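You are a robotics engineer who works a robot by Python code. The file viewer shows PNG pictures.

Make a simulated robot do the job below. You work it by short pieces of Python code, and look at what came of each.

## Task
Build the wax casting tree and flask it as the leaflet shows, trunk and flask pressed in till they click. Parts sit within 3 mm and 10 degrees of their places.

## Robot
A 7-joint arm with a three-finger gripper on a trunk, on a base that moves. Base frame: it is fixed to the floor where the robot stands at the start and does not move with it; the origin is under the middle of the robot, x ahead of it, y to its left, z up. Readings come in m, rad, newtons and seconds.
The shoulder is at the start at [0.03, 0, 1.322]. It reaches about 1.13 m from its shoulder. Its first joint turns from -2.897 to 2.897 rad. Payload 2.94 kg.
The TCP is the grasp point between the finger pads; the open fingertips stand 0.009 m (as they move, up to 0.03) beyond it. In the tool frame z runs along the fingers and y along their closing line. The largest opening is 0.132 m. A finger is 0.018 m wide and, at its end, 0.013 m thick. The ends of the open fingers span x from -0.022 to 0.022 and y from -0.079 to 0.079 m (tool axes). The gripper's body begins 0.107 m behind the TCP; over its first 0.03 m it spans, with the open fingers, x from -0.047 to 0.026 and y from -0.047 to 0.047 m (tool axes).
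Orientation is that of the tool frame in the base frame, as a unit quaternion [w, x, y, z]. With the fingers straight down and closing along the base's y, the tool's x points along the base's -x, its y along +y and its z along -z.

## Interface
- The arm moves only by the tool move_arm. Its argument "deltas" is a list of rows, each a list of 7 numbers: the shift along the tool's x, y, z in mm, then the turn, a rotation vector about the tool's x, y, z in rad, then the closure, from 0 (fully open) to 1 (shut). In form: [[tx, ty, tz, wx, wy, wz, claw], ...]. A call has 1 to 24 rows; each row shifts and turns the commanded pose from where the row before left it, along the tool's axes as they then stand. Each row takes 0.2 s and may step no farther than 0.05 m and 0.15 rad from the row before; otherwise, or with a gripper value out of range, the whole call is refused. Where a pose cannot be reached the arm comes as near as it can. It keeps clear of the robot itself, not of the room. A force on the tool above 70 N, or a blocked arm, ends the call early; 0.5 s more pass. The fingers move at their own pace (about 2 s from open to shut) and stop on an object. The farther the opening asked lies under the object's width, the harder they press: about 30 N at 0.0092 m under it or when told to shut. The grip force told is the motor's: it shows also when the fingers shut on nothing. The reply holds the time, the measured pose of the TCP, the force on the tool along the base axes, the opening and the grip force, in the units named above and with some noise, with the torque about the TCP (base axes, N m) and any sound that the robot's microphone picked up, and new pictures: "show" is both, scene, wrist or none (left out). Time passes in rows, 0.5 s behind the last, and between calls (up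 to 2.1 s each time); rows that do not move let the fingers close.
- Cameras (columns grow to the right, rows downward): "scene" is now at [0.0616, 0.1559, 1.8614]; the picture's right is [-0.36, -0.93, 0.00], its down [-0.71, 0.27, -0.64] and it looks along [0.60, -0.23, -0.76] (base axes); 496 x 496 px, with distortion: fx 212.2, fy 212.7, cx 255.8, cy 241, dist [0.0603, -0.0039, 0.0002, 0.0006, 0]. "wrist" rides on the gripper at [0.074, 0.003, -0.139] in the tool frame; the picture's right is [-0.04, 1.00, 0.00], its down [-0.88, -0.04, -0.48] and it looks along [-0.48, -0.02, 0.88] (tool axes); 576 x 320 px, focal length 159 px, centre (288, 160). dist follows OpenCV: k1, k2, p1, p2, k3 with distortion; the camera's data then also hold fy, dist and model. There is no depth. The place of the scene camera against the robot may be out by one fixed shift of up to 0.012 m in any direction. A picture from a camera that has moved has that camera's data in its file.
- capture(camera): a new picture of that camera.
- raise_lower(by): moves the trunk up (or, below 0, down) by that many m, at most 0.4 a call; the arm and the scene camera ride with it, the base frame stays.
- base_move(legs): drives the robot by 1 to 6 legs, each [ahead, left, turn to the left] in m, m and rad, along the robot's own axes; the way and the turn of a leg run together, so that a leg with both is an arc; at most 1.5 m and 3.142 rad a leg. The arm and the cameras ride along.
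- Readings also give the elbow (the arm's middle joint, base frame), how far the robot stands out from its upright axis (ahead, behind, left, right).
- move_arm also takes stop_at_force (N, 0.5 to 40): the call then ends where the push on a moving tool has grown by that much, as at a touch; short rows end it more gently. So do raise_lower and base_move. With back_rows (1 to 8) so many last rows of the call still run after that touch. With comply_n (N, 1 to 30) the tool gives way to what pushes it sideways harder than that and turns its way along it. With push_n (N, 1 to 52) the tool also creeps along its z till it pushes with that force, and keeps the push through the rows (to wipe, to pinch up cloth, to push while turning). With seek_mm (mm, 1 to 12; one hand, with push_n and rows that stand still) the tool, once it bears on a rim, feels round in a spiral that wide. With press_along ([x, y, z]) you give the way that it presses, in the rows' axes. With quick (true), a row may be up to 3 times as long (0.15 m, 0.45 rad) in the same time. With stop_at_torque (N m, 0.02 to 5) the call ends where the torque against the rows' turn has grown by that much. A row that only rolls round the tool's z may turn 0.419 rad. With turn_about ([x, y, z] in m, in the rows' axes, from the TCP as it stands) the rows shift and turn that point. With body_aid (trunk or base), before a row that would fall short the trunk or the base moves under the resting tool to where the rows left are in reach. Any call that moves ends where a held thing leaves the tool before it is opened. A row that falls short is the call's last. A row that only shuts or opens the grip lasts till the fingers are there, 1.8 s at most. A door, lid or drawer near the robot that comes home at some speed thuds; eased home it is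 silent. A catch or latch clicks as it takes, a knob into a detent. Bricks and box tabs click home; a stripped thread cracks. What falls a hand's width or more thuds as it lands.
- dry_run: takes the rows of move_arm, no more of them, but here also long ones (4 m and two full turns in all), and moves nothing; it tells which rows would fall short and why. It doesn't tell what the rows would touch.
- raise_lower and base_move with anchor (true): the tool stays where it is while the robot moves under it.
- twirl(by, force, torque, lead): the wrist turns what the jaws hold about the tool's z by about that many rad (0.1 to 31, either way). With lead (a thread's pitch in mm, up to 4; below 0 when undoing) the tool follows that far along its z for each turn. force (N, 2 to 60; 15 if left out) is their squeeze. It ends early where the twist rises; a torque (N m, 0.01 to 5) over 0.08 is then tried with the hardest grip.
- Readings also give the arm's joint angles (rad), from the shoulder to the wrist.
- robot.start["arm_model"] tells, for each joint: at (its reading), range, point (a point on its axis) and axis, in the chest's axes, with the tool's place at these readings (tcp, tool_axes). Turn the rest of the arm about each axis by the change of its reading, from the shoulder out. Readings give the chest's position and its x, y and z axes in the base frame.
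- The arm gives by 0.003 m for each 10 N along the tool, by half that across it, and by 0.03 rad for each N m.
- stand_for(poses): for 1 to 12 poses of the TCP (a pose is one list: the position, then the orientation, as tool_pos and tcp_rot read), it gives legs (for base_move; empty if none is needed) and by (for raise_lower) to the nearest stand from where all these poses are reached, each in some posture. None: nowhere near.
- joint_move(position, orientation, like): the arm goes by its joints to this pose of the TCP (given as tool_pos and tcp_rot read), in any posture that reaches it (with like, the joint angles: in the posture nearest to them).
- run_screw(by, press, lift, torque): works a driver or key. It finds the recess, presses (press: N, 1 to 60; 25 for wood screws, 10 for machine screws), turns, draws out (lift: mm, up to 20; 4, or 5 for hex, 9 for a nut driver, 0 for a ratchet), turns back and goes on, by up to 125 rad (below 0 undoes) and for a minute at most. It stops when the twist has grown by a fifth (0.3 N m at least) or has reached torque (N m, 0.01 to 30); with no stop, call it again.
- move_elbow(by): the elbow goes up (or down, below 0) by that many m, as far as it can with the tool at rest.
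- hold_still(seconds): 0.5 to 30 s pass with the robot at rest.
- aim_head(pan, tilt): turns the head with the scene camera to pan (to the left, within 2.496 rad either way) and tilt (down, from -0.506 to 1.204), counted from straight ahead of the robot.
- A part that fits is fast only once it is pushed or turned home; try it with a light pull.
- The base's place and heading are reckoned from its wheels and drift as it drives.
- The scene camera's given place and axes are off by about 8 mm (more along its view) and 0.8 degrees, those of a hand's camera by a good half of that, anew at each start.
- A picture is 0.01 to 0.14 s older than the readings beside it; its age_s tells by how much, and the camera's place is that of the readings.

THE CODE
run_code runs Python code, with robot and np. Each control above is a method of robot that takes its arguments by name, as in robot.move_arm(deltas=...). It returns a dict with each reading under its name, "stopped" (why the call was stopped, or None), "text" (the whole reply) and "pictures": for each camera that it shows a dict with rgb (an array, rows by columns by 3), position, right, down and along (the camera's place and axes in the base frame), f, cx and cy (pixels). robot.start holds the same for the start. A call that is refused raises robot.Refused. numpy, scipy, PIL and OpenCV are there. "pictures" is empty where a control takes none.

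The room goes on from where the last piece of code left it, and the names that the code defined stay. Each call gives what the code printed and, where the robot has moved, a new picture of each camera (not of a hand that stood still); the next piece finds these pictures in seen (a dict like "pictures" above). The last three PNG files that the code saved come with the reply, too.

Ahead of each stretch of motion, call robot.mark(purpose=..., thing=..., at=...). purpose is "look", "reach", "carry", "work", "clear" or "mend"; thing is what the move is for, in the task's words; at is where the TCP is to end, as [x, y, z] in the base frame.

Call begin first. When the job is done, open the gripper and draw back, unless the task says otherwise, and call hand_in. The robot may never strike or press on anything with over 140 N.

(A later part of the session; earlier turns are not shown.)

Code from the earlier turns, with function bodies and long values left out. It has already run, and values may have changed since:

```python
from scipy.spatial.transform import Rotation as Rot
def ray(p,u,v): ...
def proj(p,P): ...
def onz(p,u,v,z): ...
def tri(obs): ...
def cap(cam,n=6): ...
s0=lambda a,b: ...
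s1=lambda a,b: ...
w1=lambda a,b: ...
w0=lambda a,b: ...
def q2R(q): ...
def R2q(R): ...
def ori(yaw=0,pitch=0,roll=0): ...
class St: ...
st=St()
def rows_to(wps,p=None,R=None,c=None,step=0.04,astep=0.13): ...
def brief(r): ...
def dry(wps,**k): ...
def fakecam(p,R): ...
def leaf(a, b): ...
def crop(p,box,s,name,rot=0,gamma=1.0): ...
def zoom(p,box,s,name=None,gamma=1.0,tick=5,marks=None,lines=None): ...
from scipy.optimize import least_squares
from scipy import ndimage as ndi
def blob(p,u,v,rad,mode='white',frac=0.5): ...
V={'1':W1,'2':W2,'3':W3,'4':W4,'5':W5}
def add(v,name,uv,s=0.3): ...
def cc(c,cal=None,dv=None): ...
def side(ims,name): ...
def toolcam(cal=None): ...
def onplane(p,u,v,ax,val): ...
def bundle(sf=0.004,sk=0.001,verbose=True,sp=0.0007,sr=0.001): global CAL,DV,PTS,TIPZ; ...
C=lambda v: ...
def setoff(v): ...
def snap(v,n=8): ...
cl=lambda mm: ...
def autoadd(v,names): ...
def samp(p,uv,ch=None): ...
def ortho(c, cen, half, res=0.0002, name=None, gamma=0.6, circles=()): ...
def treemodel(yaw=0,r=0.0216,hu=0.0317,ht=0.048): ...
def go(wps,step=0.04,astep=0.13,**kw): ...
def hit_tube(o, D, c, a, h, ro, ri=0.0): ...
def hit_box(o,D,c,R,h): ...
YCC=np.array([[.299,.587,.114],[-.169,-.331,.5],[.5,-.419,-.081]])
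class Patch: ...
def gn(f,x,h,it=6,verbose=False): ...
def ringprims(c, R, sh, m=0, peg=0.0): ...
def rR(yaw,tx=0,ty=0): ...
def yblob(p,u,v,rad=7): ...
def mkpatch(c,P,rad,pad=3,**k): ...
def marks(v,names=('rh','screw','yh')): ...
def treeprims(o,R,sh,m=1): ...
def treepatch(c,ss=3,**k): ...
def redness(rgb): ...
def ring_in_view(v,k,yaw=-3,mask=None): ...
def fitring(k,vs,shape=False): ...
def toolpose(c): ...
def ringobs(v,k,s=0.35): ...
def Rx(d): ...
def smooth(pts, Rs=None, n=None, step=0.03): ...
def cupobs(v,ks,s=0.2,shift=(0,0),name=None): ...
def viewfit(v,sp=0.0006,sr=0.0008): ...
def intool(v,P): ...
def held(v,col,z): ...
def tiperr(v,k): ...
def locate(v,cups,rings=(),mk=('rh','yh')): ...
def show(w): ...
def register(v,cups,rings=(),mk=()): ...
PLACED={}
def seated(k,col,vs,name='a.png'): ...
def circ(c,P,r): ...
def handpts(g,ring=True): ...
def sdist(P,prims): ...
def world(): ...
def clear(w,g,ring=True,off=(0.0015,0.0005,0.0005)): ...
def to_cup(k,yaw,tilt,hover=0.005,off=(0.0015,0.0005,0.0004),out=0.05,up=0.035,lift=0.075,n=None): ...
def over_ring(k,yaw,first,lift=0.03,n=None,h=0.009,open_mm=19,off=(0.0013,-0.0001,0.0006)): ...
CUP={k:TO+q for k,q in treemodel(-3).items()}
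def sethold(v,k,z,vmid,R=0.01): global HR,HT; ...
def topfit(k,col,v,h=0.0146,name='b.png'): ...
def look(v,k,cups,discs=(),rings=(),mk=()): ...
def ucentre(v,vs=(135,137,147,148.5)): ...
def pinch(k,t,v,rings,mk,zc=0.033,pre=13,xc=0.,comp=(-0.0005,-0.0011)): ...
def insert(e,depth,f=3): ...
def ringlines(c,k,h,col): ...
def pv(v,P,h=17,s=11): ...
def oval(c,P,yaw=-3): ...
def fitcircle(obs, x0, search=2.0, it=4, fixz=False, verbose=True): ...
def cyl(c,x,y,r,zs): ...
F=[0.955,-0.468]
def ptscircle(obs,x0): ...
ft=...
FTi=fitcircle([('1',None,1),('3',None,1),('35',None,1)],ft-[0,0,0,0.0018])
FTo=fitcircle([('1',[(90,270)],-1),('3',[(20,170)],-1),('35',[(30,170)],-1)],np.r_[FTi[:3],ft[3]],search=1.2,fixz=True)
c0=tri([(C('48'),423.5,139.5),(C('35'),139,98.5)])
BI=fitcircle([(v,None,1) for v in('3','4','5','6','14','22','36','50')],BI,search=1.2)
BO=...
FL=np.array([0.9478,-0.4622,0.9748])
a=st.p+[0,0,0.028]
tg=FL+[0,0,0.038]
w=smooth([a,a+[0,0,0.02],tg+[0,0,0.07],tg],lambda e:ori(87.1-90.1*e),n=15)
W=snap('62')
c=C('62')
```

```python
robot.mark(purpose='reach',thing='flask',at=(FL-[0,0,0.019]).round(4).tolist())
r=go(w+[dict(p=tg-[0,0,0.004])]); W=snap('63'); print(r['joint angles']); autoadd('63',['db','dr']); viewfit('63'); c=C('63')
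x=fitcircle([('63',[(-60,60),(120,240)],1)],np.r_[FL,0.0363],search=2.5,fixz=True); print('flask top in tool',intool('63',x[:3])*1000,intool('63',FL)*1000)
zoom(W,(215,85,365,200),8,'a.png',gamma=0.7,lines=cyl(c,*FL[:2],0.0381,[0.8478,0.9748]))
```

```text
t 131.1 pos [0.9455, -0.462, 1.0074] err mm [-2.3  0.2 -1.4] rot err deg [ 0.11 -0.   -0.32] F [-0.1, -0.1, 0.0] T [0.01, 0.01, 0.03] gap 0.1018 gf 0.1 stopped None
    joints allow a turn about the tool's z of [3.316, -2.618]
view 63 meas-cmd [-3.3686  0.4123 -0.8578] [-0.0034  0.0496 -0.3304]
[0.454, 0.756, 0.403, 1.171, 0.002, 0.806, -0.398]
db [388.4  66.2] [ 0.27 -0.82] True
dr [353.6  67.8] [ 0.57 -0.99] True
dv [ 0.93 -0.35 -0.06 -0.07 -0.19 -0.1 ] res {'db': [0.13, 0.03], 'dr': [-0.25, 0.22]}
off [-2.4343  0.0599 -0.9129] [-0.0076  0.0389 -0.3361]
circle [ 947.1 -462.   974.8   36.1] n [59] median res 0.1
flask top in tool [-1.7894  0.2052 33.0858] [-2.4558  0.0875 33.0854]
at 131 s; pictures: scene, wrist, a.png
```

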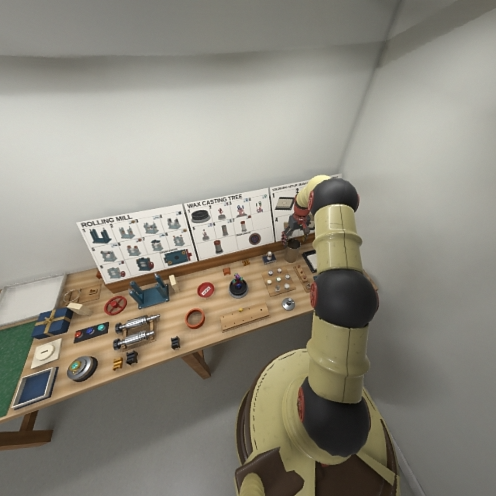

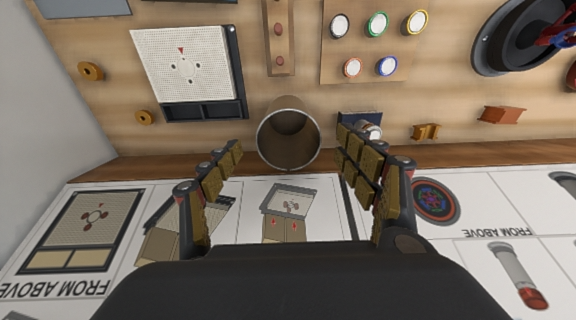

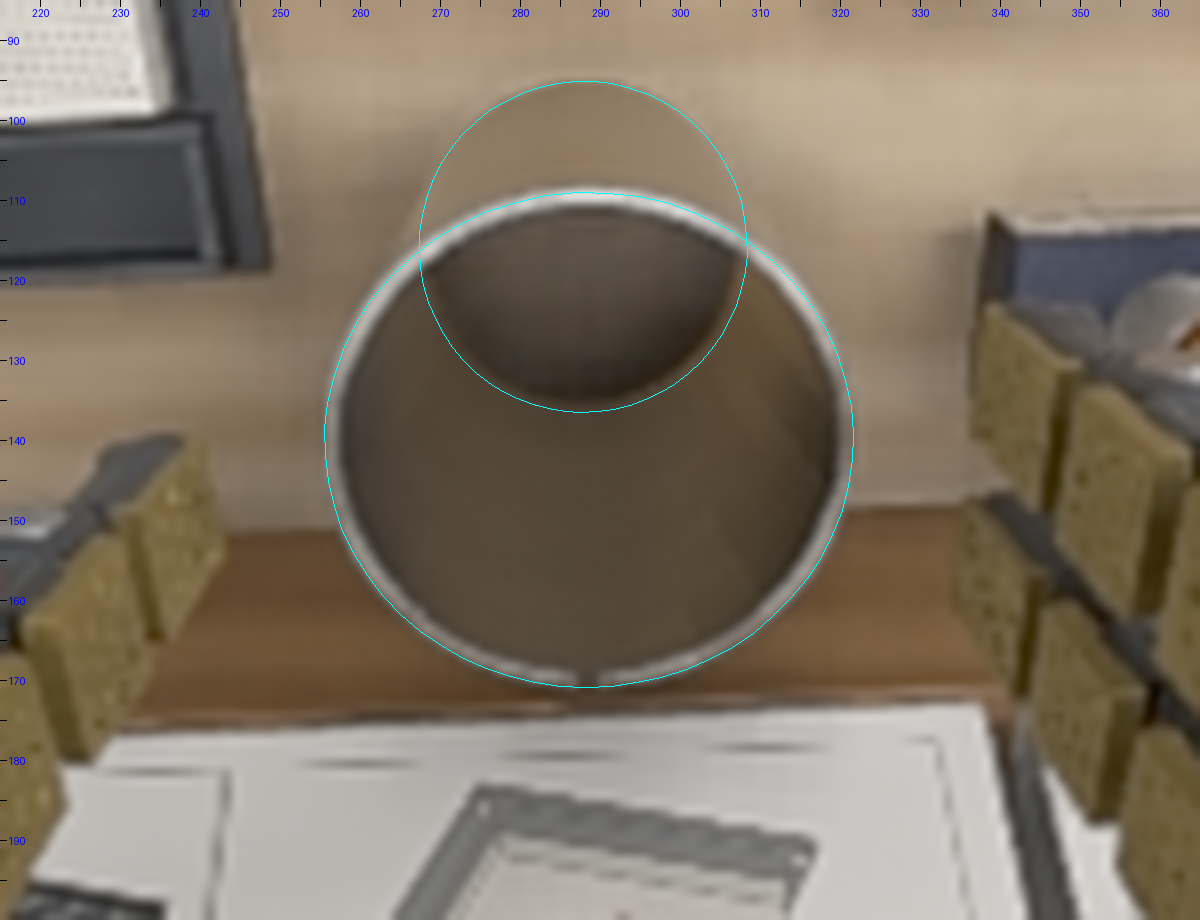

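```python
p1=st.p+st.R@np.array([-0.0016,0.0003,0.052])
r=go([dict(p=st.p+st.R@np.array([-0.0016,0.0003,0.026]),n=2),dict(p=p1,n=2,c=cl(88))],stop_at_force=8)
assert not r['stopped']
r=go([dict(c=cl(64))]); W=snap('64'); autoadd('64',['db','dr']); viewfit('64'); c=C('64')
x=fitcircle([('64',None,1)],np.r_[FL,0.0363],search=2.5,fixz=True); print('flask top in tool',intool('64',x[:3])*1000)
xb=fitcircle([('64',[(130,230)],1)],np.r_[FL[:2],0.8478,0.0381],search=1.5,fixz=True); print('bottom',intool('64',xb[:3])*1000)
zoom(W,(215,85,365,220),7,'a.png',gamma=0.7,lines=cyl(c,*x[:2],0.0381,[0.8478,0.9748]))
```

```text
t 133.5 pos [0.9489, -0.4618, 0.9567] err mm [-0.5135  0.1841 -0.1   ] rot err deg [ 0.23  0.11 -0.32] F [0.4, 0.0, -1.2] T [0.0, 0.01, -0.04] gap 0.0875 gf 0.1 stopped None
    joints allow a turn about the tool's z of [3.316, -2.618]
t 134.5 pos [0.949, -0.4609, 0.9579] err mm [-0.4135  1.0841  1.1   ] rot err deg [ 0.24  0.22 -0.32] F [0.4, -1.6, 0.4] T [0.03, -0.01, -0.04] gap 0.0762 gf 30.2 stopped None
    mean force [0.11, -0.65, 0.33]
    joints allow a turn about the tool's z of [3.316, -2.618]
view 64 meas-cmd [-1.5806  0.8704  0.8196] [ 0.2284  0.243  -0.3649]
db [412.1  61.8] [ 1.39 -0.68] True
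dr [369.1  63.9] [ 1.63 -0.71] True
dv [ 0.52 -1.27 -0.38 -0.19 -0.12  0.01] res {'db': [0.05, 0.03], 'dr': [-0.35, 0.07]}
off [-1.0645 -0.3975  0.4429] [ 0.2176  0.2362 -0.3641]
circle [ 947.4 -461.9  974.8   36.2] n [90] median res 0.11
flask top in tool [  1.0707   0.4432 -17.5511]
circle [ 946.4 -462.2  847.8   36.9] n [24] median res 0.1
bottom [  1.4519  -0.2711 109.45  ]
at 135 s; pictures: scene, wrist, a.png
```

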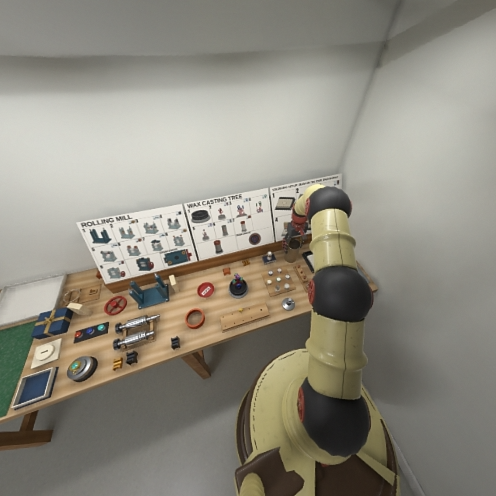

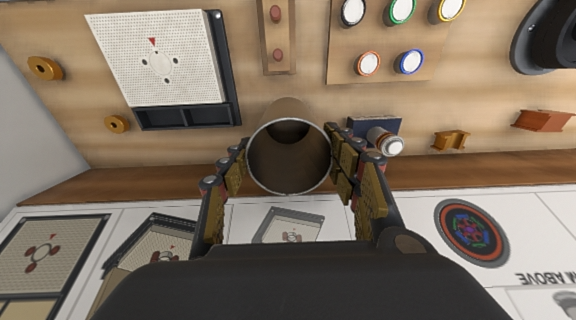

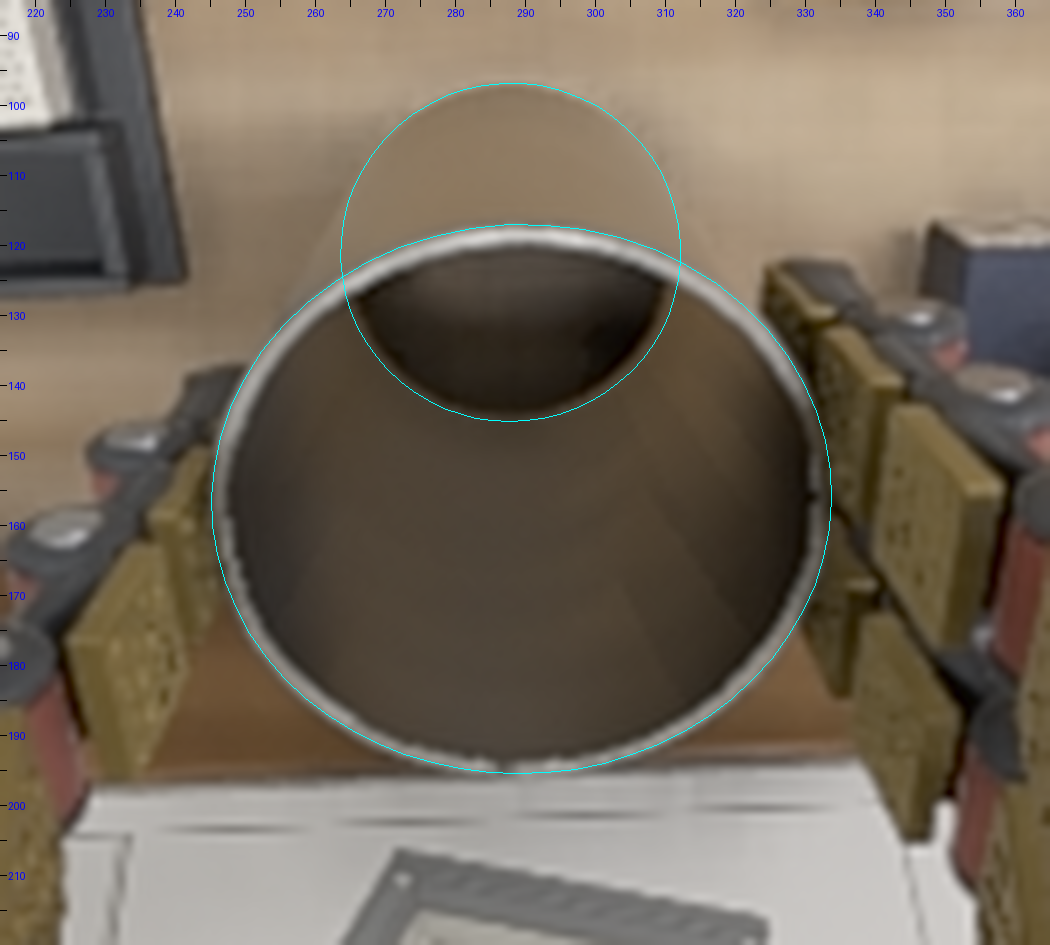

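```python
BC=np.array([0.8619,-0.1144])
a=st.p+[0,0,0.03]; tg=np.r_[BC+[0.0005,0],1.114]
w=[dict(p=st.p+[0,0,0.008]),dict(p=a)]+smooth([a,a+[0,0,0.17],tg+[0.01,-0.06,0.045],tg],n=15)+[dict(p=tg-[0,0,0.004])]; show(w)
robot.mark(purpose='carry',thing='flask',at=[0.8624,-0.1144,0.985])
r=go(w); W=snap('65'); print(r['joint angles']); autoadd('65',['db','dr','dg','dy']); register('65',[],[],('h4','h2')); c=C('65')
def toolcircle(v,x0,rng,sg,search=2.,fixr=False):
    # circle square to the tool axis, in the tool frame
    global C
    C0=C; tc=dict(toolcam(),rgb=V[v]['rgb']); C=lambda _:tc
    try: return fitcircle([(v,rng,sg)],x0,search=search,fixz=True)
    finally: C=C0
xt=toolcircle('64',[0.001,0.0004,-0.01755,0.0362],None,1); xt=toolcircle('65',[0.001,0.0004,-0.01755,0.0362],None,1)
tc=toolcam(); FBt=np.array([0.0005,0,0.1095])
print('axis - flask bottom',(BC-(c['tp']+c['tR']@FBt)[:2])*1000, (c['tp']+c['tR']@FBt)[2])
side([zoom(W,(250,70,328,150),10,gamma=0.6),zoom(W,(250,70,328,150),10,gamma=0.6,lines=[circ(tc,FBt,0.0381),circ(tc,FBt,0.0364),circ(c,np.r_[BC,0.8828],0.0445)])],'a.png')
```

```text
[[949, -462, 965], [949, -462, 987], [949, -461, 1001], [948, -458, 1021], [946, -449, 1045], [941, -431, 1070], [935, -407, 1092], [927, -376, 1110], [918, -341, 1123], [908, -305, 1132], [899, -268, 1137], [890, -232, 1139], [881, -199, 1137], [874, -170, 1134], [869, -145, 1128], [865, -126, 1121], [862, -114, 1114], [862, -114, 1110]]
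t 139.2 pos [0.8634, -0.113, 1.1095] err mm [ 1.   1.4 -0.5] rot err deg [ 0.12  0.23 -0.32] F [-1.0, 0.2, -4.1] T [0.03, -0.05, -0.01] gap 0.0762 gf 29.7 stopped None
    joints allow a turn about the tool's z of [2.793, -3.142]
view 65 meas-cmd [ 0.2317  1.1051 -0.4079] [ 0.151   0.268  -0.3117]
[-0.066, 0.272, 0.522, 1.628, 0.005, 0.719, 0.119]
db [208.  124.7] [ 0.03 -0.11] True
dr [186.2 125.7] [-0.11 -0.03] True
dg [190. 103.] [-0.14 -0.33] True
dy [213.3 102. ] [-0.23 -0.33] True
65 h4 [273.   41.5] [-0.13 -0.12] True
65 h2 [316.4  39.4] [-0.12 -0.02] True
dv [ 0.24  0.15  0.08  0.07 -0.09  0.15] res {'db': [-0.13, -0.02], 'dr': [0.0, -0.09], 'dg': [0.03, 0.2], 'dy': [0.13, 0.19], 'h4': [0.03, -0.04], 'h2': [0.04, -0.13]}
off [ 0.4766  1.2593 -0.3318] [ 0.1548  0.2629 -0.3033]
circle [  1.    0.4 -17.6  36.2] n [90] median res 0.1
circle [  1.1   0.4 -17.5  36.3] n [86] median res 0.2
axis - flask bottom [ 0.0242 -1.5853] 1.000172144770221
at 139 s; pictures: scene, wrist, a.png
```

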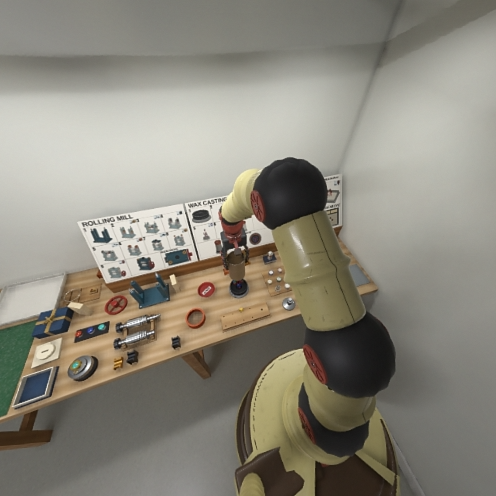

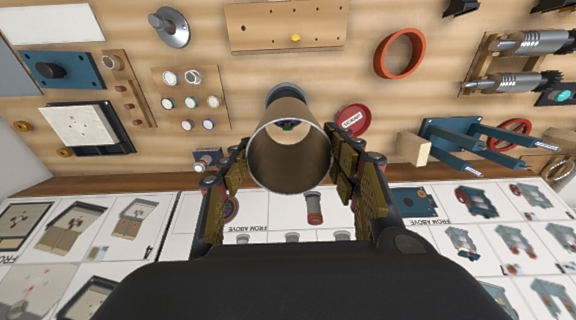

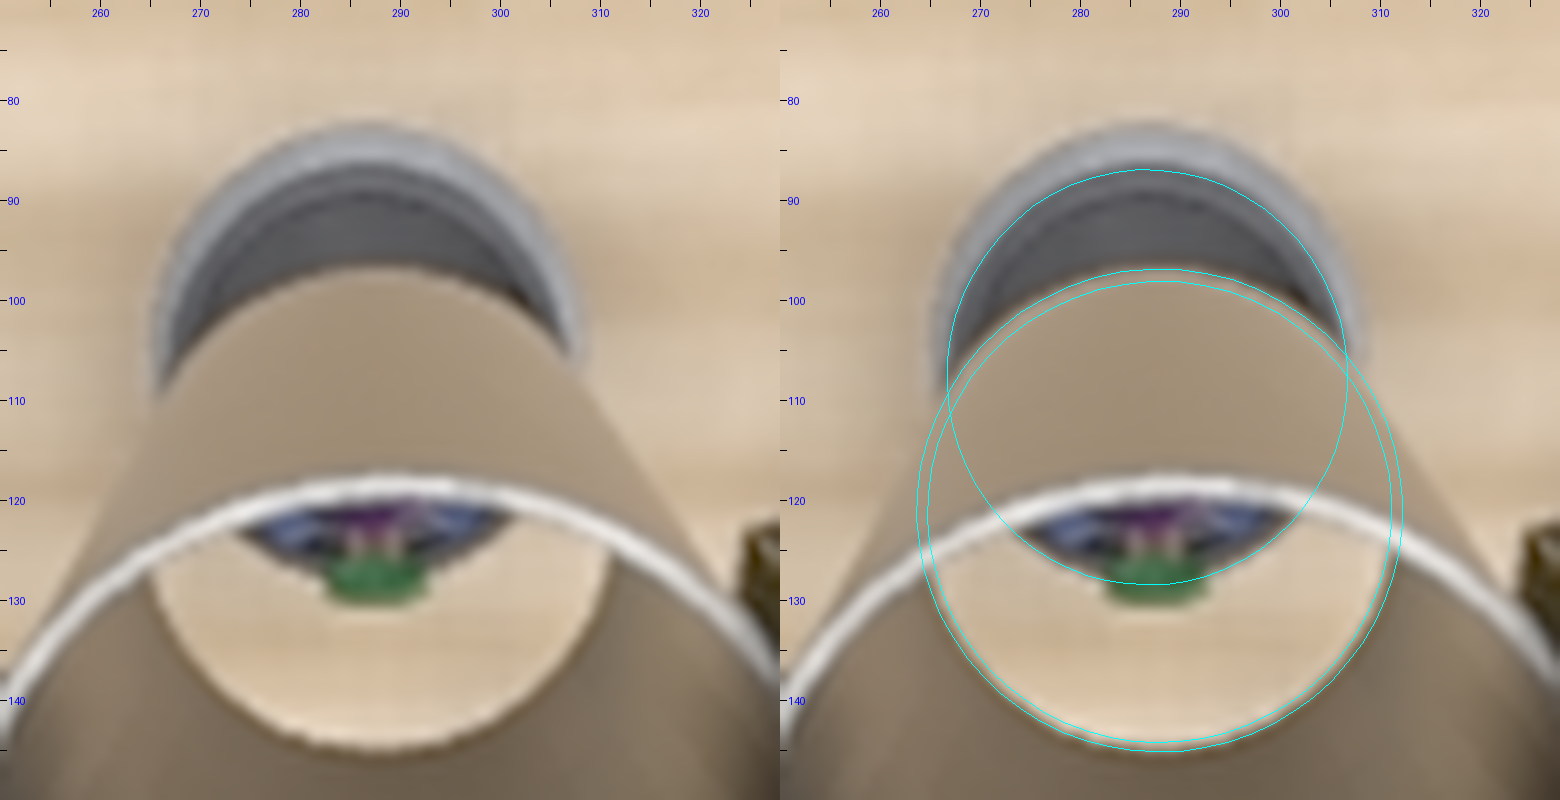

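```python
xo=toolcircle('65',np.r_[FBt,0.0381],[(-55,55)],-1,1.5); xi=toolcircle('65',np.r_[FBt,0.0366],[(105,255)],-1,1.5)
p1=st.p+[0,-0.001,0]
r=go([dict(p=p1-[0,0,0.008]),dict(p=np.r_[p1[:2],0.9985],n=10),dict(n=2)],stop_at_force=3)
W=snap('66'); autoadd('66',['db','dr','dg','dy']); register('66',[],[],('h4','h2')); c=C('66')
print('axis - flask bottom',(BC-(c['tp']+c['tR']@FBt)[:2])*1000, (c['tp']+c['tR']@FBt)[2])
xr=fitcircle([('66',[(100,255)],1)],np.r_[BC,0.8828,0.045],search=1.5,fixz=True)
side([zoom(W,(252,82,324,150),11,gamma=0.5),zoom(W,(252,82,324,150),11,gamma=0.5,lines=[circ(tc,FBt,0.0381),circ(c,np.r_[BC,0.8828],0.0448)])],'a.png')
```

```text
circle [  0.5  -0.3 109.5  38.2] n [27] median res 0.09
circle [ -0.1  -0.3 109.5  36.7] n [38] median res 0.02
t 144.3 pos [0.863, -0.1165, 0.9977] err mm [ 0.6 -1.1 -0.8] rot err deg [ 0.12  0.11 -0.32] F [0.1, -0.4, -4.6] T [0.02, -0.03, 0.0] gap 0.0762 gf 29.6 stopped None
    mean force [0.04, 0.11, -4.58]
    joints allow a turn about the tool's z of [2.793, -3.142]
view 66 meas-cmd [ 0.6407 -1.1922 -0.6865] [ 0.068   0.1619 -0.389 ]
db [182.1 141.8] [-0.28  0.01] True
dr [152.8 143. ] [-0.52  0.03] True
dg [155.1 113.4] [-0.29 -0.15] True
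dy [187.  112.2] [-0.69 -0.03] True
66 h4 [269.   25.4] [-0.49  0.6 ] True
66 h2 [332.7  22.3] [-0.63  0.8 ] True
dv [-0.23  0.79  0.23  0.22  0.15  0.6 ] res {'db': [-0.09, 0.06], 'dr': [0.17, 0.03], 'dg': [-0.06, 0.25], 'dy': [0.31, 0.15], 'h4': [-0.02, -0.25], 'h2': [-0.0, -0.39]}
off [ 0.4136 -0.4019 -0.4562] [ 0.0807  0.1704 -0.3547]
axis - flask bottom [-0.0893  1.2175] 0.8885458831974461
circle [ 859.8 -114.4  882.8   43.6] n [39] median res 0.2
at 144 s; pictures: scene, wrist, a.png
```

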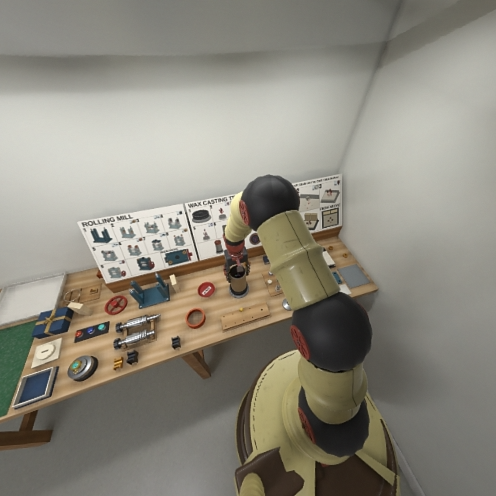

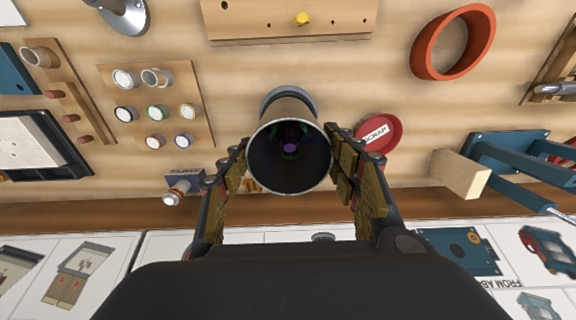

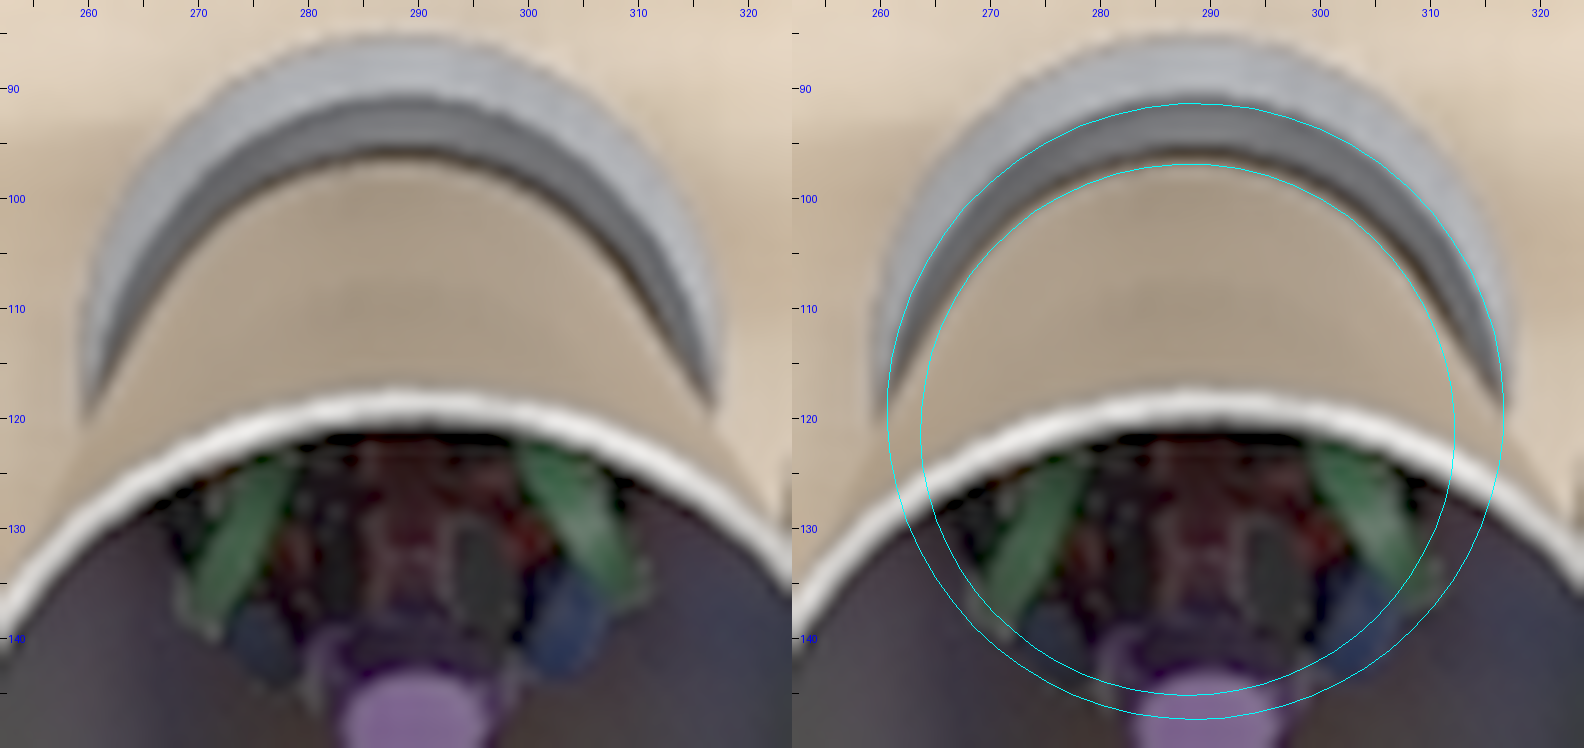

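```python
FBt=np.array([0.0002,-0.0003,0.1095])
def flasklook(v):
    W=snap(v); autoadd(v,['db','dr','dg','dy']); register(v,[],[],('h4','h2')); c=C(v)
    b=c['tp']+c['tR']@FBt; print('axis - flask bottom',(BC-b[:2])*1000,b[2])
    toolcircle(v,[0.001,0.0004,-0.01755,0.0362],None,1)
    zoom(W,(240,80,340,200),8,'a.png',gamma=0.5); return BC-b[:2]
p1=st.p+[-0.0003,0.0011,-0.0025]
r=go([dict(p=p1,n=2),dict(p=p1-[0,0,0.0145],n=10),dict(n=2)],stop_at_force=5)
e=flasklook('67')
```

```text
t 146.3 pos [0.863, -0.1143, 0.9921] err mm [0.9 0.  0. ] rot err deg [-0.11  0.23 -0.32] F [0.1, -0.3, -4.0] T [-0.06, -0.1, 0.01] gap 0.0762 gf 29.4 stopped stopped in row 7: the force on the tool changed by as much as was asked; the commanded pose now lies on the row's line, as far along as the tool got
    joints allow a turn about the tool's z of [2.793, -3.142]
    stopped in row 7 the force on the tool changed by as much as was asked; the commanded pose now lies on the row's line, as far along as the tool got
view 67 meas-cmd [ 0.7357 -0.0693 -0.3667] [-0.0809  0.2099 -0.2633]
db [179.5 143.2] [0.12 0.19] True
dr [149.8 144.3] [-0.06  0.2 ] True
dg [151.7 114.3] [ 0.01 -0.01] True
dy [184.2 113. ] [-0.42 -0.03] True
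67 h4 [267.6  24.5] [-0.19  0.48] True
67 h2 [332.9  21.3] [-0.43  0.66] True
dv [-0.3   0.37  0.24  0.1   0.12  0.18] res {'db': [-0.2, -0.07], 'dr': [0.02, -0.08], 'dg': [-0.05, 0.17], 'dy': [0.34, 0.2], 'h4': [-0.04, -0.09], 'h2': [0.09, -0.24]}
off [ 0.4404  0.3052 -0.1272] [-0.0753  0.2168 -0.2528]
axis - flask bottom [-0.0091  0.0259] 0.8824748526396247
circle [  0.7   0.3 -17.5  36. ] n [90] median res 0.1
at 146 s; pictures: scene, wrist, a.png
```

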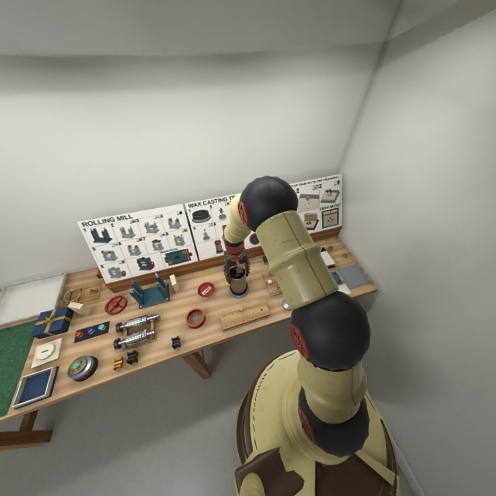

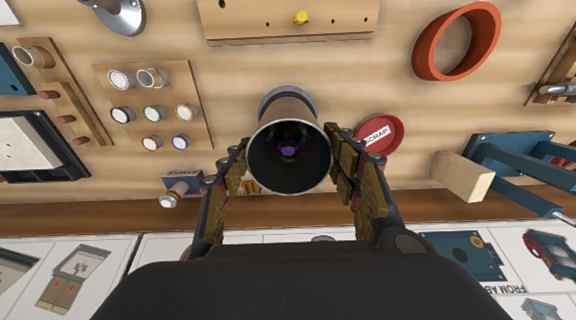

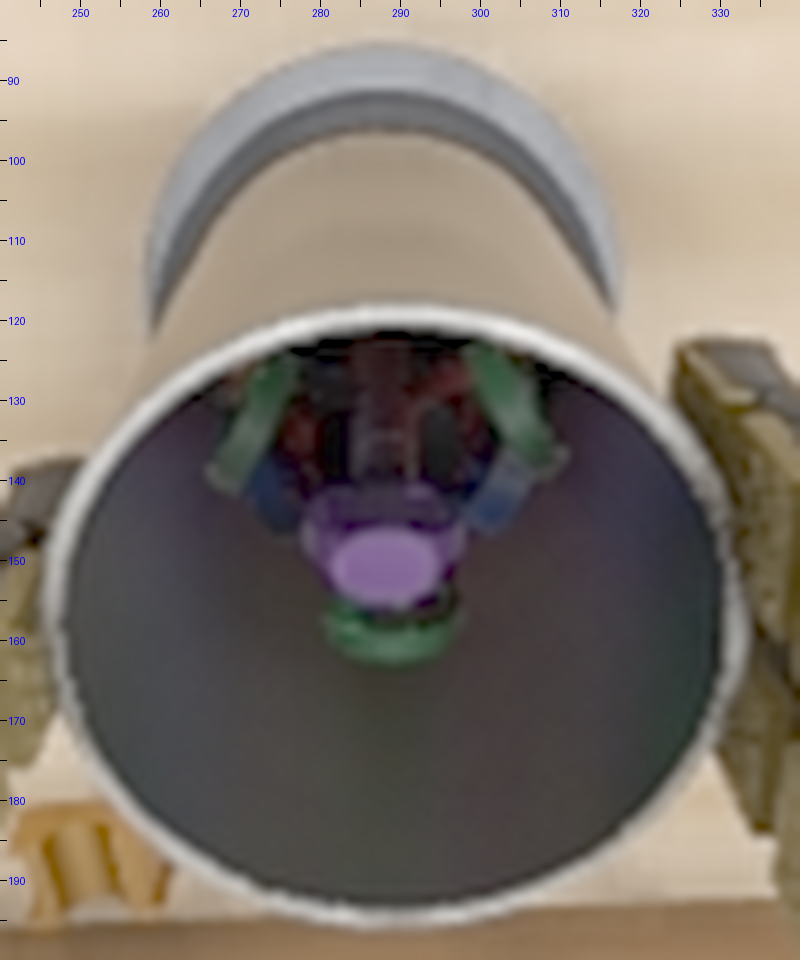

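```python
for v in ('65','66','67'): toolcircle(v,np.r_[FBt,0.0381],[(-55,55)],-1,1.2)
def radial(v,cen,ths,rs=np.arange(0.034,0.056,0.00005)):
    c=C(v); out=[]
    for a in ths:
        pr=np.mean([samp(c,proj(c,np.array(cen)+rs[:,None]*[np.cos(np.radians(a+d)),np.sin(np.radians(a+d)),0]))@YCC[0] for d in range(-6,7,2)],0); g=np.gradient(ndi.gaussian_filter1d(pr,3))
        print(v,a,[(round(float(rs[i]*1000),1),round(float(g[i]),2)) for i in range(1,len(g)-1) if abs(g[i])>0.25 and abs(g[i])>=abs(g[i-1]) and abs(g[i])>abs(g[i+1])])
radial('67',np.r_[BC,0.8825],[127,147,177,207,227])
radial('59',np.r_[BC,0.8825],[187,217,267,317,347])
radial('41',np.r_[BC,0.8825],[7,37,87,137,167])
radial('65',np.r_[BC,0.8825],[127,177,227])
side([ortho(C(v),np.r_[BC,0.8825],0.055,0.00022,gamma=0.5,circles=(0.0382,)) for v in('59','41','67')],'a.png')
```

```text
circle [  0.4  -0.3 109.5  38.3] n [27] median res 0.1
circle [  0.1  -0.  109.5  38.7] n [28] median res 0.02
circle [ -0.3  -0.2 109.5  39.3] n [28] median res 0.08
67 127 [(39.0, -2.09), (41.1, 0.42), (44.7, 1.95)]
67 147 [(36.7, 0.25), (39.0, -1.85), (41.1, 0.31), (43.0, -0.26), (45.4, 2.11), (52.6, 1.02)]
67 177 [(36.5, 0.26), (38.5, -1.56), (41.1, 0.28), (43.7, -0.5), (46.3, 2.57), (48.2, -0.49), (53.9, 1.32)]
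67 207 [(38.8, -1.81), (40.9, 0.31), (45.4, 1.74), (52.4, 1.37)]
67 227 [(38.8, -1.73), (40.9, 0.33), (44.6, 1.52), (50.8, 0.55)]
59 187 [(37.5, -0.66), (40.0, 0.79), (45.0, 1.41), (48.4, 0.75)]
59 217 [(40.3, 0.58), (45.1, 1.2), (51.2, 0.97)]
59 267 [(39.7, 0.35), (45.7, 1.69), (48.6, -0.91), (54.2, 0.93)]
59 317 [(37.8, -0.28), (40.1, 0.61), (44.7, 1.05), (50.8, 1.26)]
59 347 [(37.3, -0.29), (39.7, 0.43), (44.7, 1.71), (48.2, 0.58)]
41 7 [(38.1, -0.28), (40.6, 0.5), (45.2, 1.09), (49.5, 1.22)]
41 37 [(38.6, -0.33), (40.6, 0.49), (46.1, 1.51), (53.1, 0.76)]
41 87 [(39.9, 0.78), (43.6, -0.48), (46.4, 3.28), (48.9, -1.63), (52.6, -0.51), (54.3, 1.22)]
41 137 [(40.0, 0.67), (44.8, 1.82), (48.6, 0.77)]
41 167 [(36.1, -0.77), (40.0, 0.99), (42.1, -0.32), (44.9, 2.87), (47.1, -0.49)]
65 127 [(34.3, -0.26), (40.0, 0.48), (44.7, 1.04), (51.7, 0.44)]
65 177 [(40.7, 0.6), (46.2, 1.49), (49.1, -0.3), (53.9, 0.94)]
65 227 [(40.2, 0.27), (44.8, 1.0), (51.4, 0.56)]
at 146 s; pictures: a.png
```

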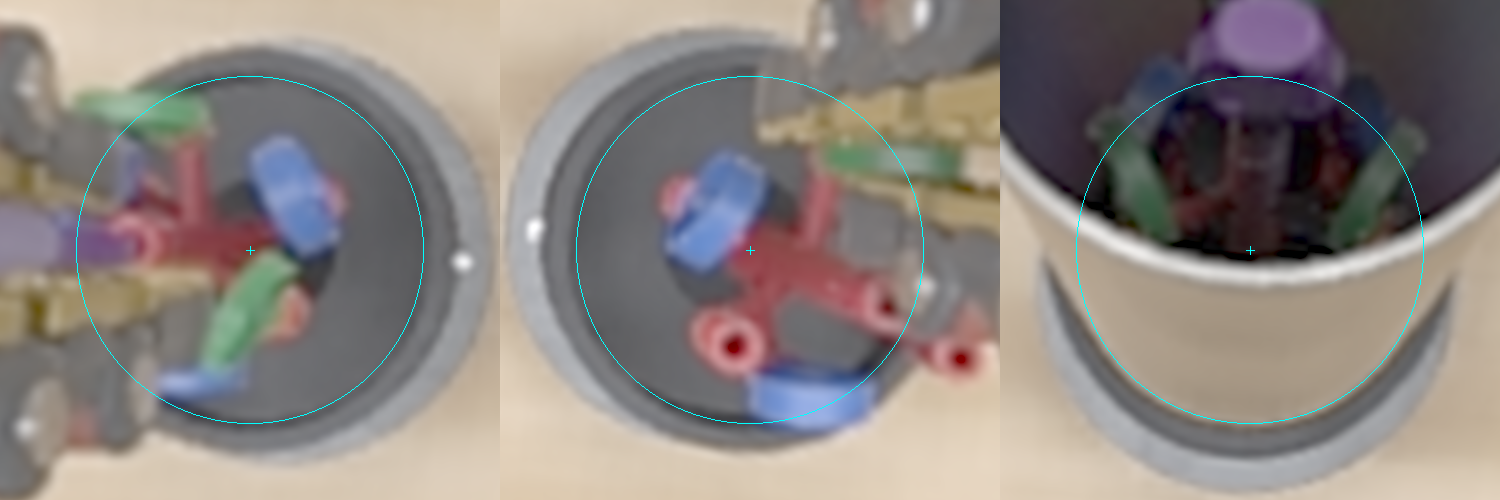

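```python
robot.mark(purpose='work',thing='flask',at=[0.8625,-0.1143,0.982])
r=go([dict(n=6)],push_n=20,seek_mm=2); print(r['text'])
e=flasklook('68')
```

```text
t 150.9 pos [0.8636, -0.1147, 0.9812] err mm [0. 0. 0.] rot err deg [ 0.71  0.67 -0.21] F [-3.0, 0.4, -1.9] T [0.02, 0.09, -0.04] gap 0.0757 gf 29.5 stopped stopped in row 6: it sank and bears again, or is held from two sides; the commanded pose is now the measured one
    mean force [1.96, 0.61, 3.49]
    joints allow a turn about the tool's z of [2.793, -2.967]
    the tool went since the first touch [-0.0004, -0.0003, -0.0106]
    heard snap
    stopped in row 6 it sank and bears again, or is held from two sides; the commanded pose is now the measured one
time_s: 150.9
tool_pos: [0.8636, -0.1147, 0.9812]
tcp_rot: [-0.006, 0.028, 1.0, 0.006]
ft_force: [-3.0, 0.4, -1.9]
mean force: [1.96, 0.61, 3.49]
wrist_torque: [0.02, 0.09, -0.04]
finger_gap: 0.0757
gripper_force: 29.5
joint angles: [-0.058, 0.459, 0.616, 1.553, 0.03, 0.522, 0.089]
elbow: [0.6209, -0.1332, 1.5911]
joints allow a turn about the tool's z of: [2.793, -2.967]
the tool went since the first touch: [-0.0004, -0.0003, -0.0106]
trunk travel left (down, up): [-0.386, 0.154]
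robot x, y, heading: [0.2765, -0.1523, 0.001]
stands out: [0.643, 0.271, 0.276, 0.27]
chest position: [0.2832, -0.1497, 1.3211]
chest axes: [[1.0, -0.0005, -0.0051], [0.0005, 1.0, -0.0012], [0.0051, 0.0012, 1.0]]
head pan, tilt: [-0.363, 0.867]
heard: snap
stopped in row 6: it sank and bears again, or is held from two sides; the commanded pose is now the measured one
view 68 meas-cmd [-0.5959 -0.1709 -0.2099] [ 0.7134  0.7085 -0.2043]
db [174.3 146.9] [0.24 0.41] True
dr [143.  148.4] [0.16 0.59] True
dg [144.8 117.1] [0.13 0.39] True
dy [179.  115.5] [-0.36  0.19] True
68 h4 [266.1  23.4] [-0.15  0.72] True
68 h2 [333.9  20.3] [-0.35  0.72] True
dv [-0.57  0.25  0.08  0.07  0.12 -0.19] res {'db': [-0.21, -0.07], 'dr': [-0.08, -0.24], 'dg': [-0.06, 0.03], 'dy': [0.38, 0.22], 'h4': [-0.0, -0.07], 'h2': [0.08, -0.08]}
off [-1.1624  0.0829 -0.1266] [ 0.7174  0.7153 -0.2153]
axis - flask bottom [ 1.0433 -0.8682] 0.8715895692299267
circle [  0.7   0.6 -17.6  36.4] n [90] median res 0.19
at 151 s; pictures: scene, wrist, a.png
```

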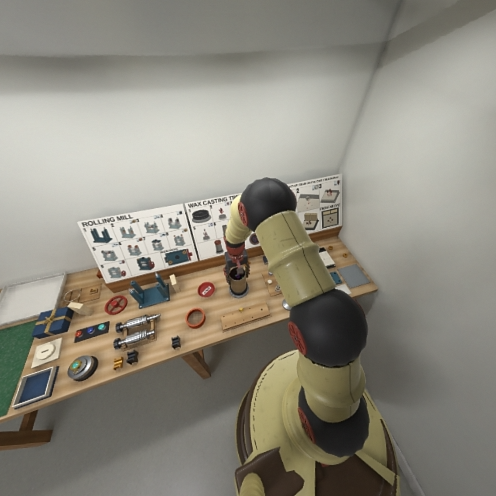

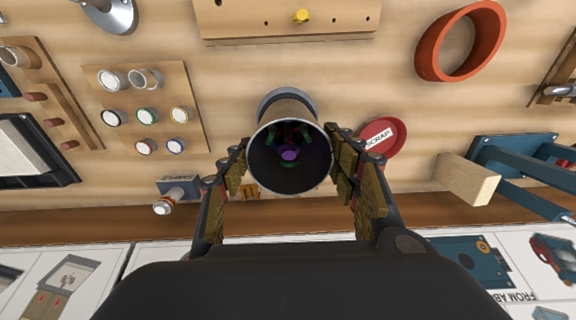

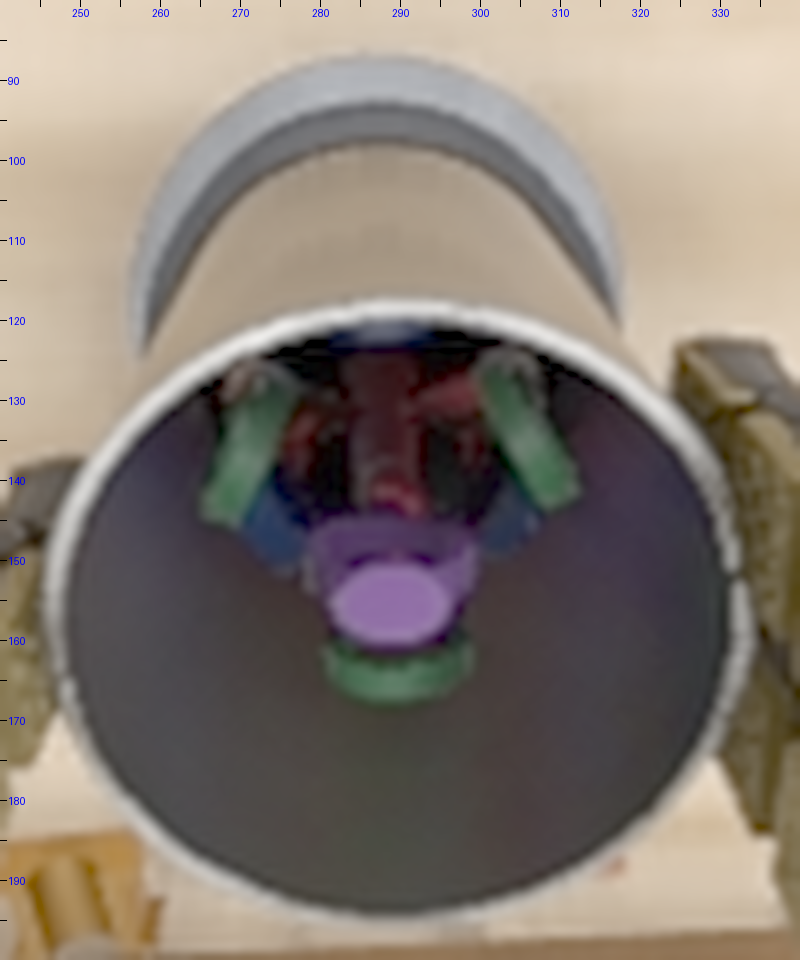

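```python
c=C('68'); st.R=c['tR'].copy(); st.p=c['tp'].copy()
r=go([dict(p=st.p+[0,0,0.003],n=2),dict(n=2)],stop_at_force=12)
e=flasklook('69'); c=C('69')
xt=fitcircle([('69',None,1)],np.r_[BC,0.9988,0.0362],search=2.5,fixz=True)
zoom(V['69'],(255,112,322,178),14,'a.png',gamma=0.45,lines=[oval(c,CUP['T']+[0,0,0.027])]+sum([ringlines(c,k,0.0142,PLACED[k][0]) for k in PLACED],[]))
print('collar')
ct=ptscircle([('48',[(396.5,147),(430,115.5),(451,132),(415,163)]),('35',[(111,86),(124,72.3),(161,110),(147,124.7)]),('44',[(321,55),(376,5)])],[0.775,0.125,0.88,0.043])
CO=fitcircle([(v,None,0) for v in('48','35','65','66','69')],ct,search=1.2)
CI=fitcircle([(v,None,0) for v in('48','35','65','66','69')],CO-[0,0,0,0.006],search=1.5)
side([zoom(V[v],b,7,gamma=0.7,lines=[circ(C(v),CO[:3],CO[3]),circ(C(v),CI[:3],CI[3]),circ(C(v),np.r_[CO[:2],0.8478],CO[3])]) for v,b in(('65',(365,20,435,88)),('69',(405,0,520,90)))],'b.png')
```

```text
t 151.9 pos [0.8636, -0.1147, 0.9812] err mm [ 1.1624 -0.0829 -2.8734] rot err deg [-0.01 -0.05  0.01] F [-2.8, -0.2, -10.4] T [0.03, 0.02, 0.01] gap 0.0757 gf 30.6 stopped None
    mean force [-1.54, -0.42, -9.5]
    joints allow a turn about the tool's z of [2.793, -2.967]
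view 69 meas-cmd [ 0.5782 -0.2695 -3.0267] [-0.0097 -0.0117  0.0096]
db [174.3 146.8] [0.2  0.42] True
dr [143.1 148.3] [0.13 0.59] True
dg [144.8 117. ] [0.1  0.39] True
dy [179.1 115.5] [-0.36  0.19] True
69 h4 [266.1  23.4] [-0.17  0.74] True
69 h2 [334.   20.3] [-0.34  0.74] True
dv [-0.57  0.27  0.06  0.08  0.12 -0.16] res {'db': [-0.19, -0.07], 'dr': [-0.08, -0.24], 'dg': [-0.05, 0.03], 'dy': [0.36, 0.23], 'h4': [0.0, -0.09], 'h2': [0.06, -0.09]}
off [ 0.0048  0.0025 -2.9634] [-0.005  -0.0046  0.0004]
axis - flask bottom [ 1.0297 -0.8611] 0.8716259213919566
circle [  0.7   0.6 -17.6  36.4] n [90] median res 0.1
circle [ 861.9 -114.1  998.8   36.3] n [90] median res 0.11
collar
[783.1 120.6 881.   42.1] [-0.   0.3 -0.3 -0.4  0.2  0.4 -0.5 -0.   0.3  0.1]
circle [783.1 120.7 881.   41.9] n [89, 88, 89, 84, 79] median res 0.2
circle [783.  120.9 880.9  35.3] n [90, 90, 90, 90, 90] median res 0.19
at 152 s; pictures: scene, wrist, a.png, b.png
```

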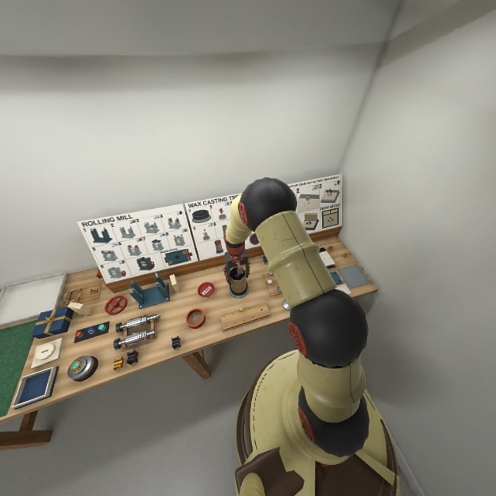

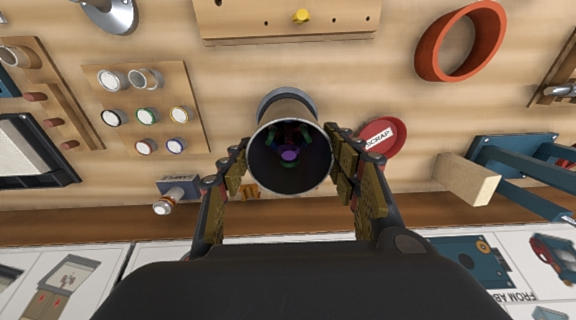

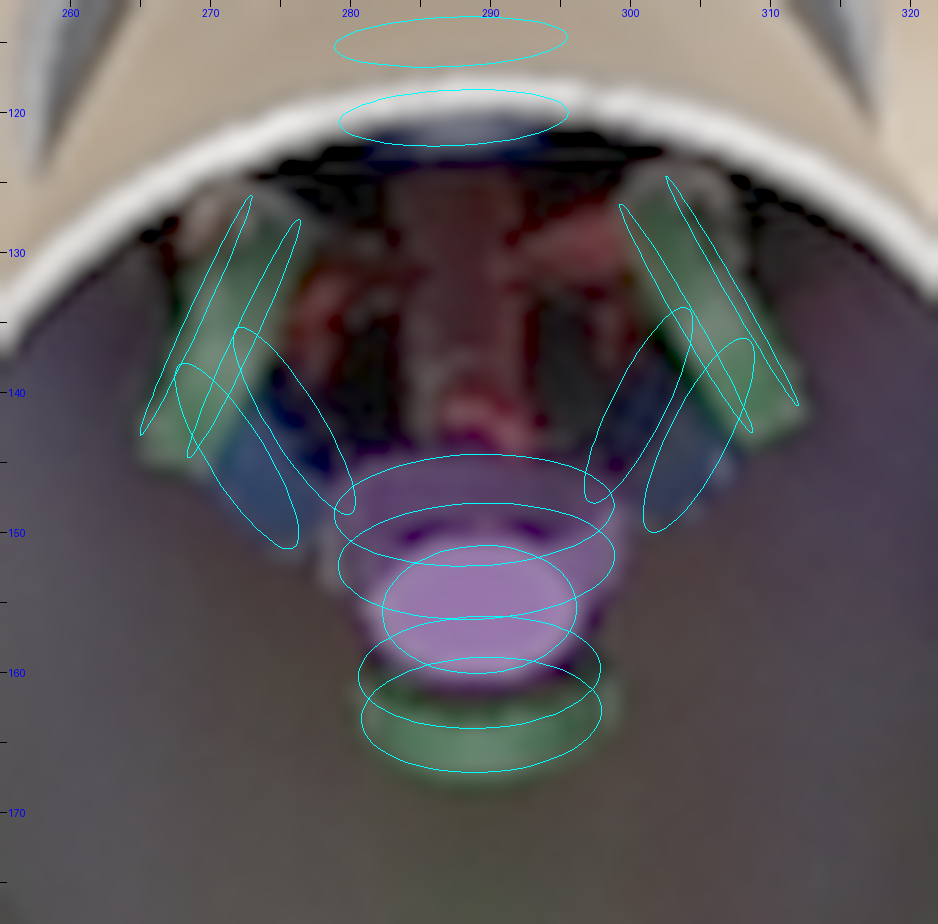

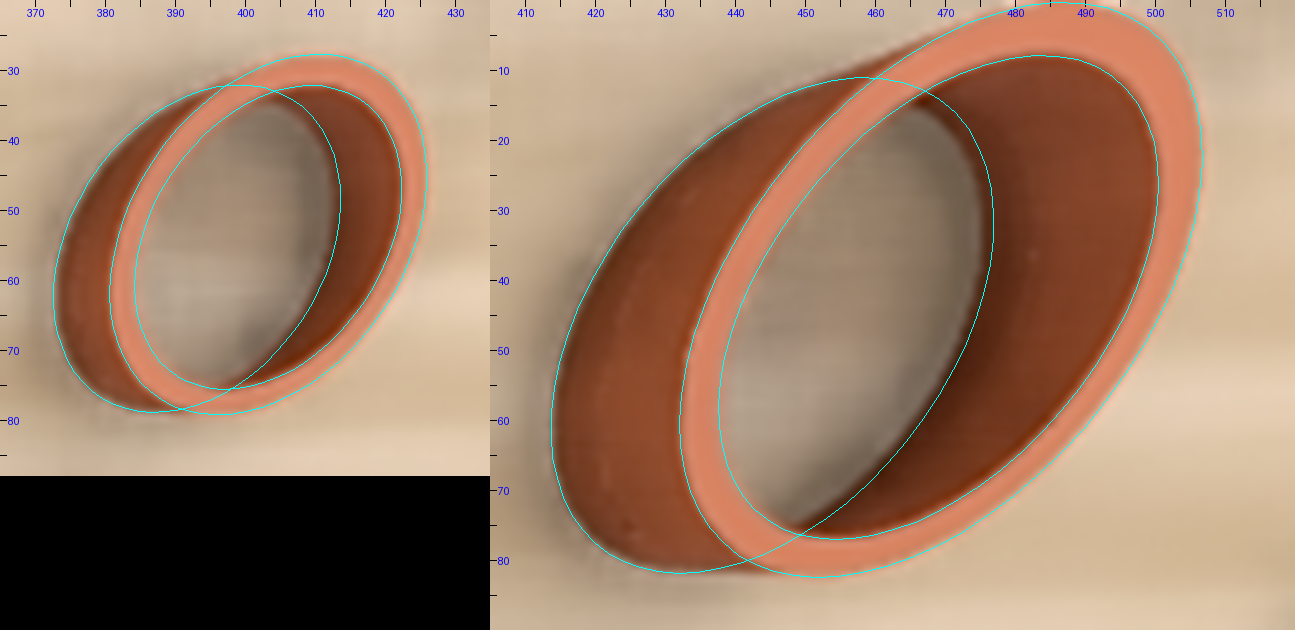

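```python
FT=np.array([0.8619,-0.1142,0.9988]); COL=np.array([0.7831,0.1208,0.881])
print(onz(C('65'),482,70,0.85),onz(C('65'),450,8,0.86))
R1=st.R.copy(); p0=st.p-[0,0,0.003]; a=p0+[0,0,0.05]; tg=COL+[0,0,0.036]
rv=Rot.from_matrix(R1.T@ori(-3)).as_rotvec()
robot.mark(purpose='clear',thing='flask',at=a.round(4).tolist())
r=go([dict(p=p0,c=cl(80)),dict(c=cl(106)),dict(p=a,n=3)]); W=snap('70')
w=smooth([a,a+[0,0.03,0.03],tg+[0,0,0.17],tg],lambda e:R1@Rot.from_rotvec(rv*e).as_matrix(),n=12)+[dict(p=tg-[0,0,0.004])]; show(w)
H=handpts(106,False)-[0,0,0.009]; print([round(sdist(x['p']+H@x.get('R',ori(-3)).T,[(0,'t',FT-[0,0,0.0635],np.array([0,0,1.]),0.0635,0.0381,0)]).min()*1000) for x in w])
```

```text
[0.8267 0.3212 0.85  ] [0.7156 0.203  0.86  ]
t 154.4 pos [0.8615, -0.1144, 1.031] err mm [-0.9376  0.2171 -0.0734] rot err deg [-0.02 -0.16 -0.11] F [0.3, 0.1, -0.6] T [-0.04, 0.02, -0.01] gap 0.1063 gf 0.0 stopped None
    joints allow a turn about the tool's z of [2.793, -2.967]
view 70 meas-cmd [-1.0813  0.7387 -0.2704] [-0.0545 -0.1901 -0.1173]
[[861, -103, 1039], [856, -84, 1046], [848, -58, 1051], [838, -28, 1053], [826, 5, 1051], [814, 38, 1043], [803, 69, 1027], [793, 94, 1005], [787, 110, 978], [784, 117, 952], [783, 120, 931], [783, 121, 917], [783, 121, 913]]
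[20, 27, 32, 34, 39, 62, 91, 112, 128, 136, 139, 140, 140]
at 154 s; pictures: scene, wrist
```

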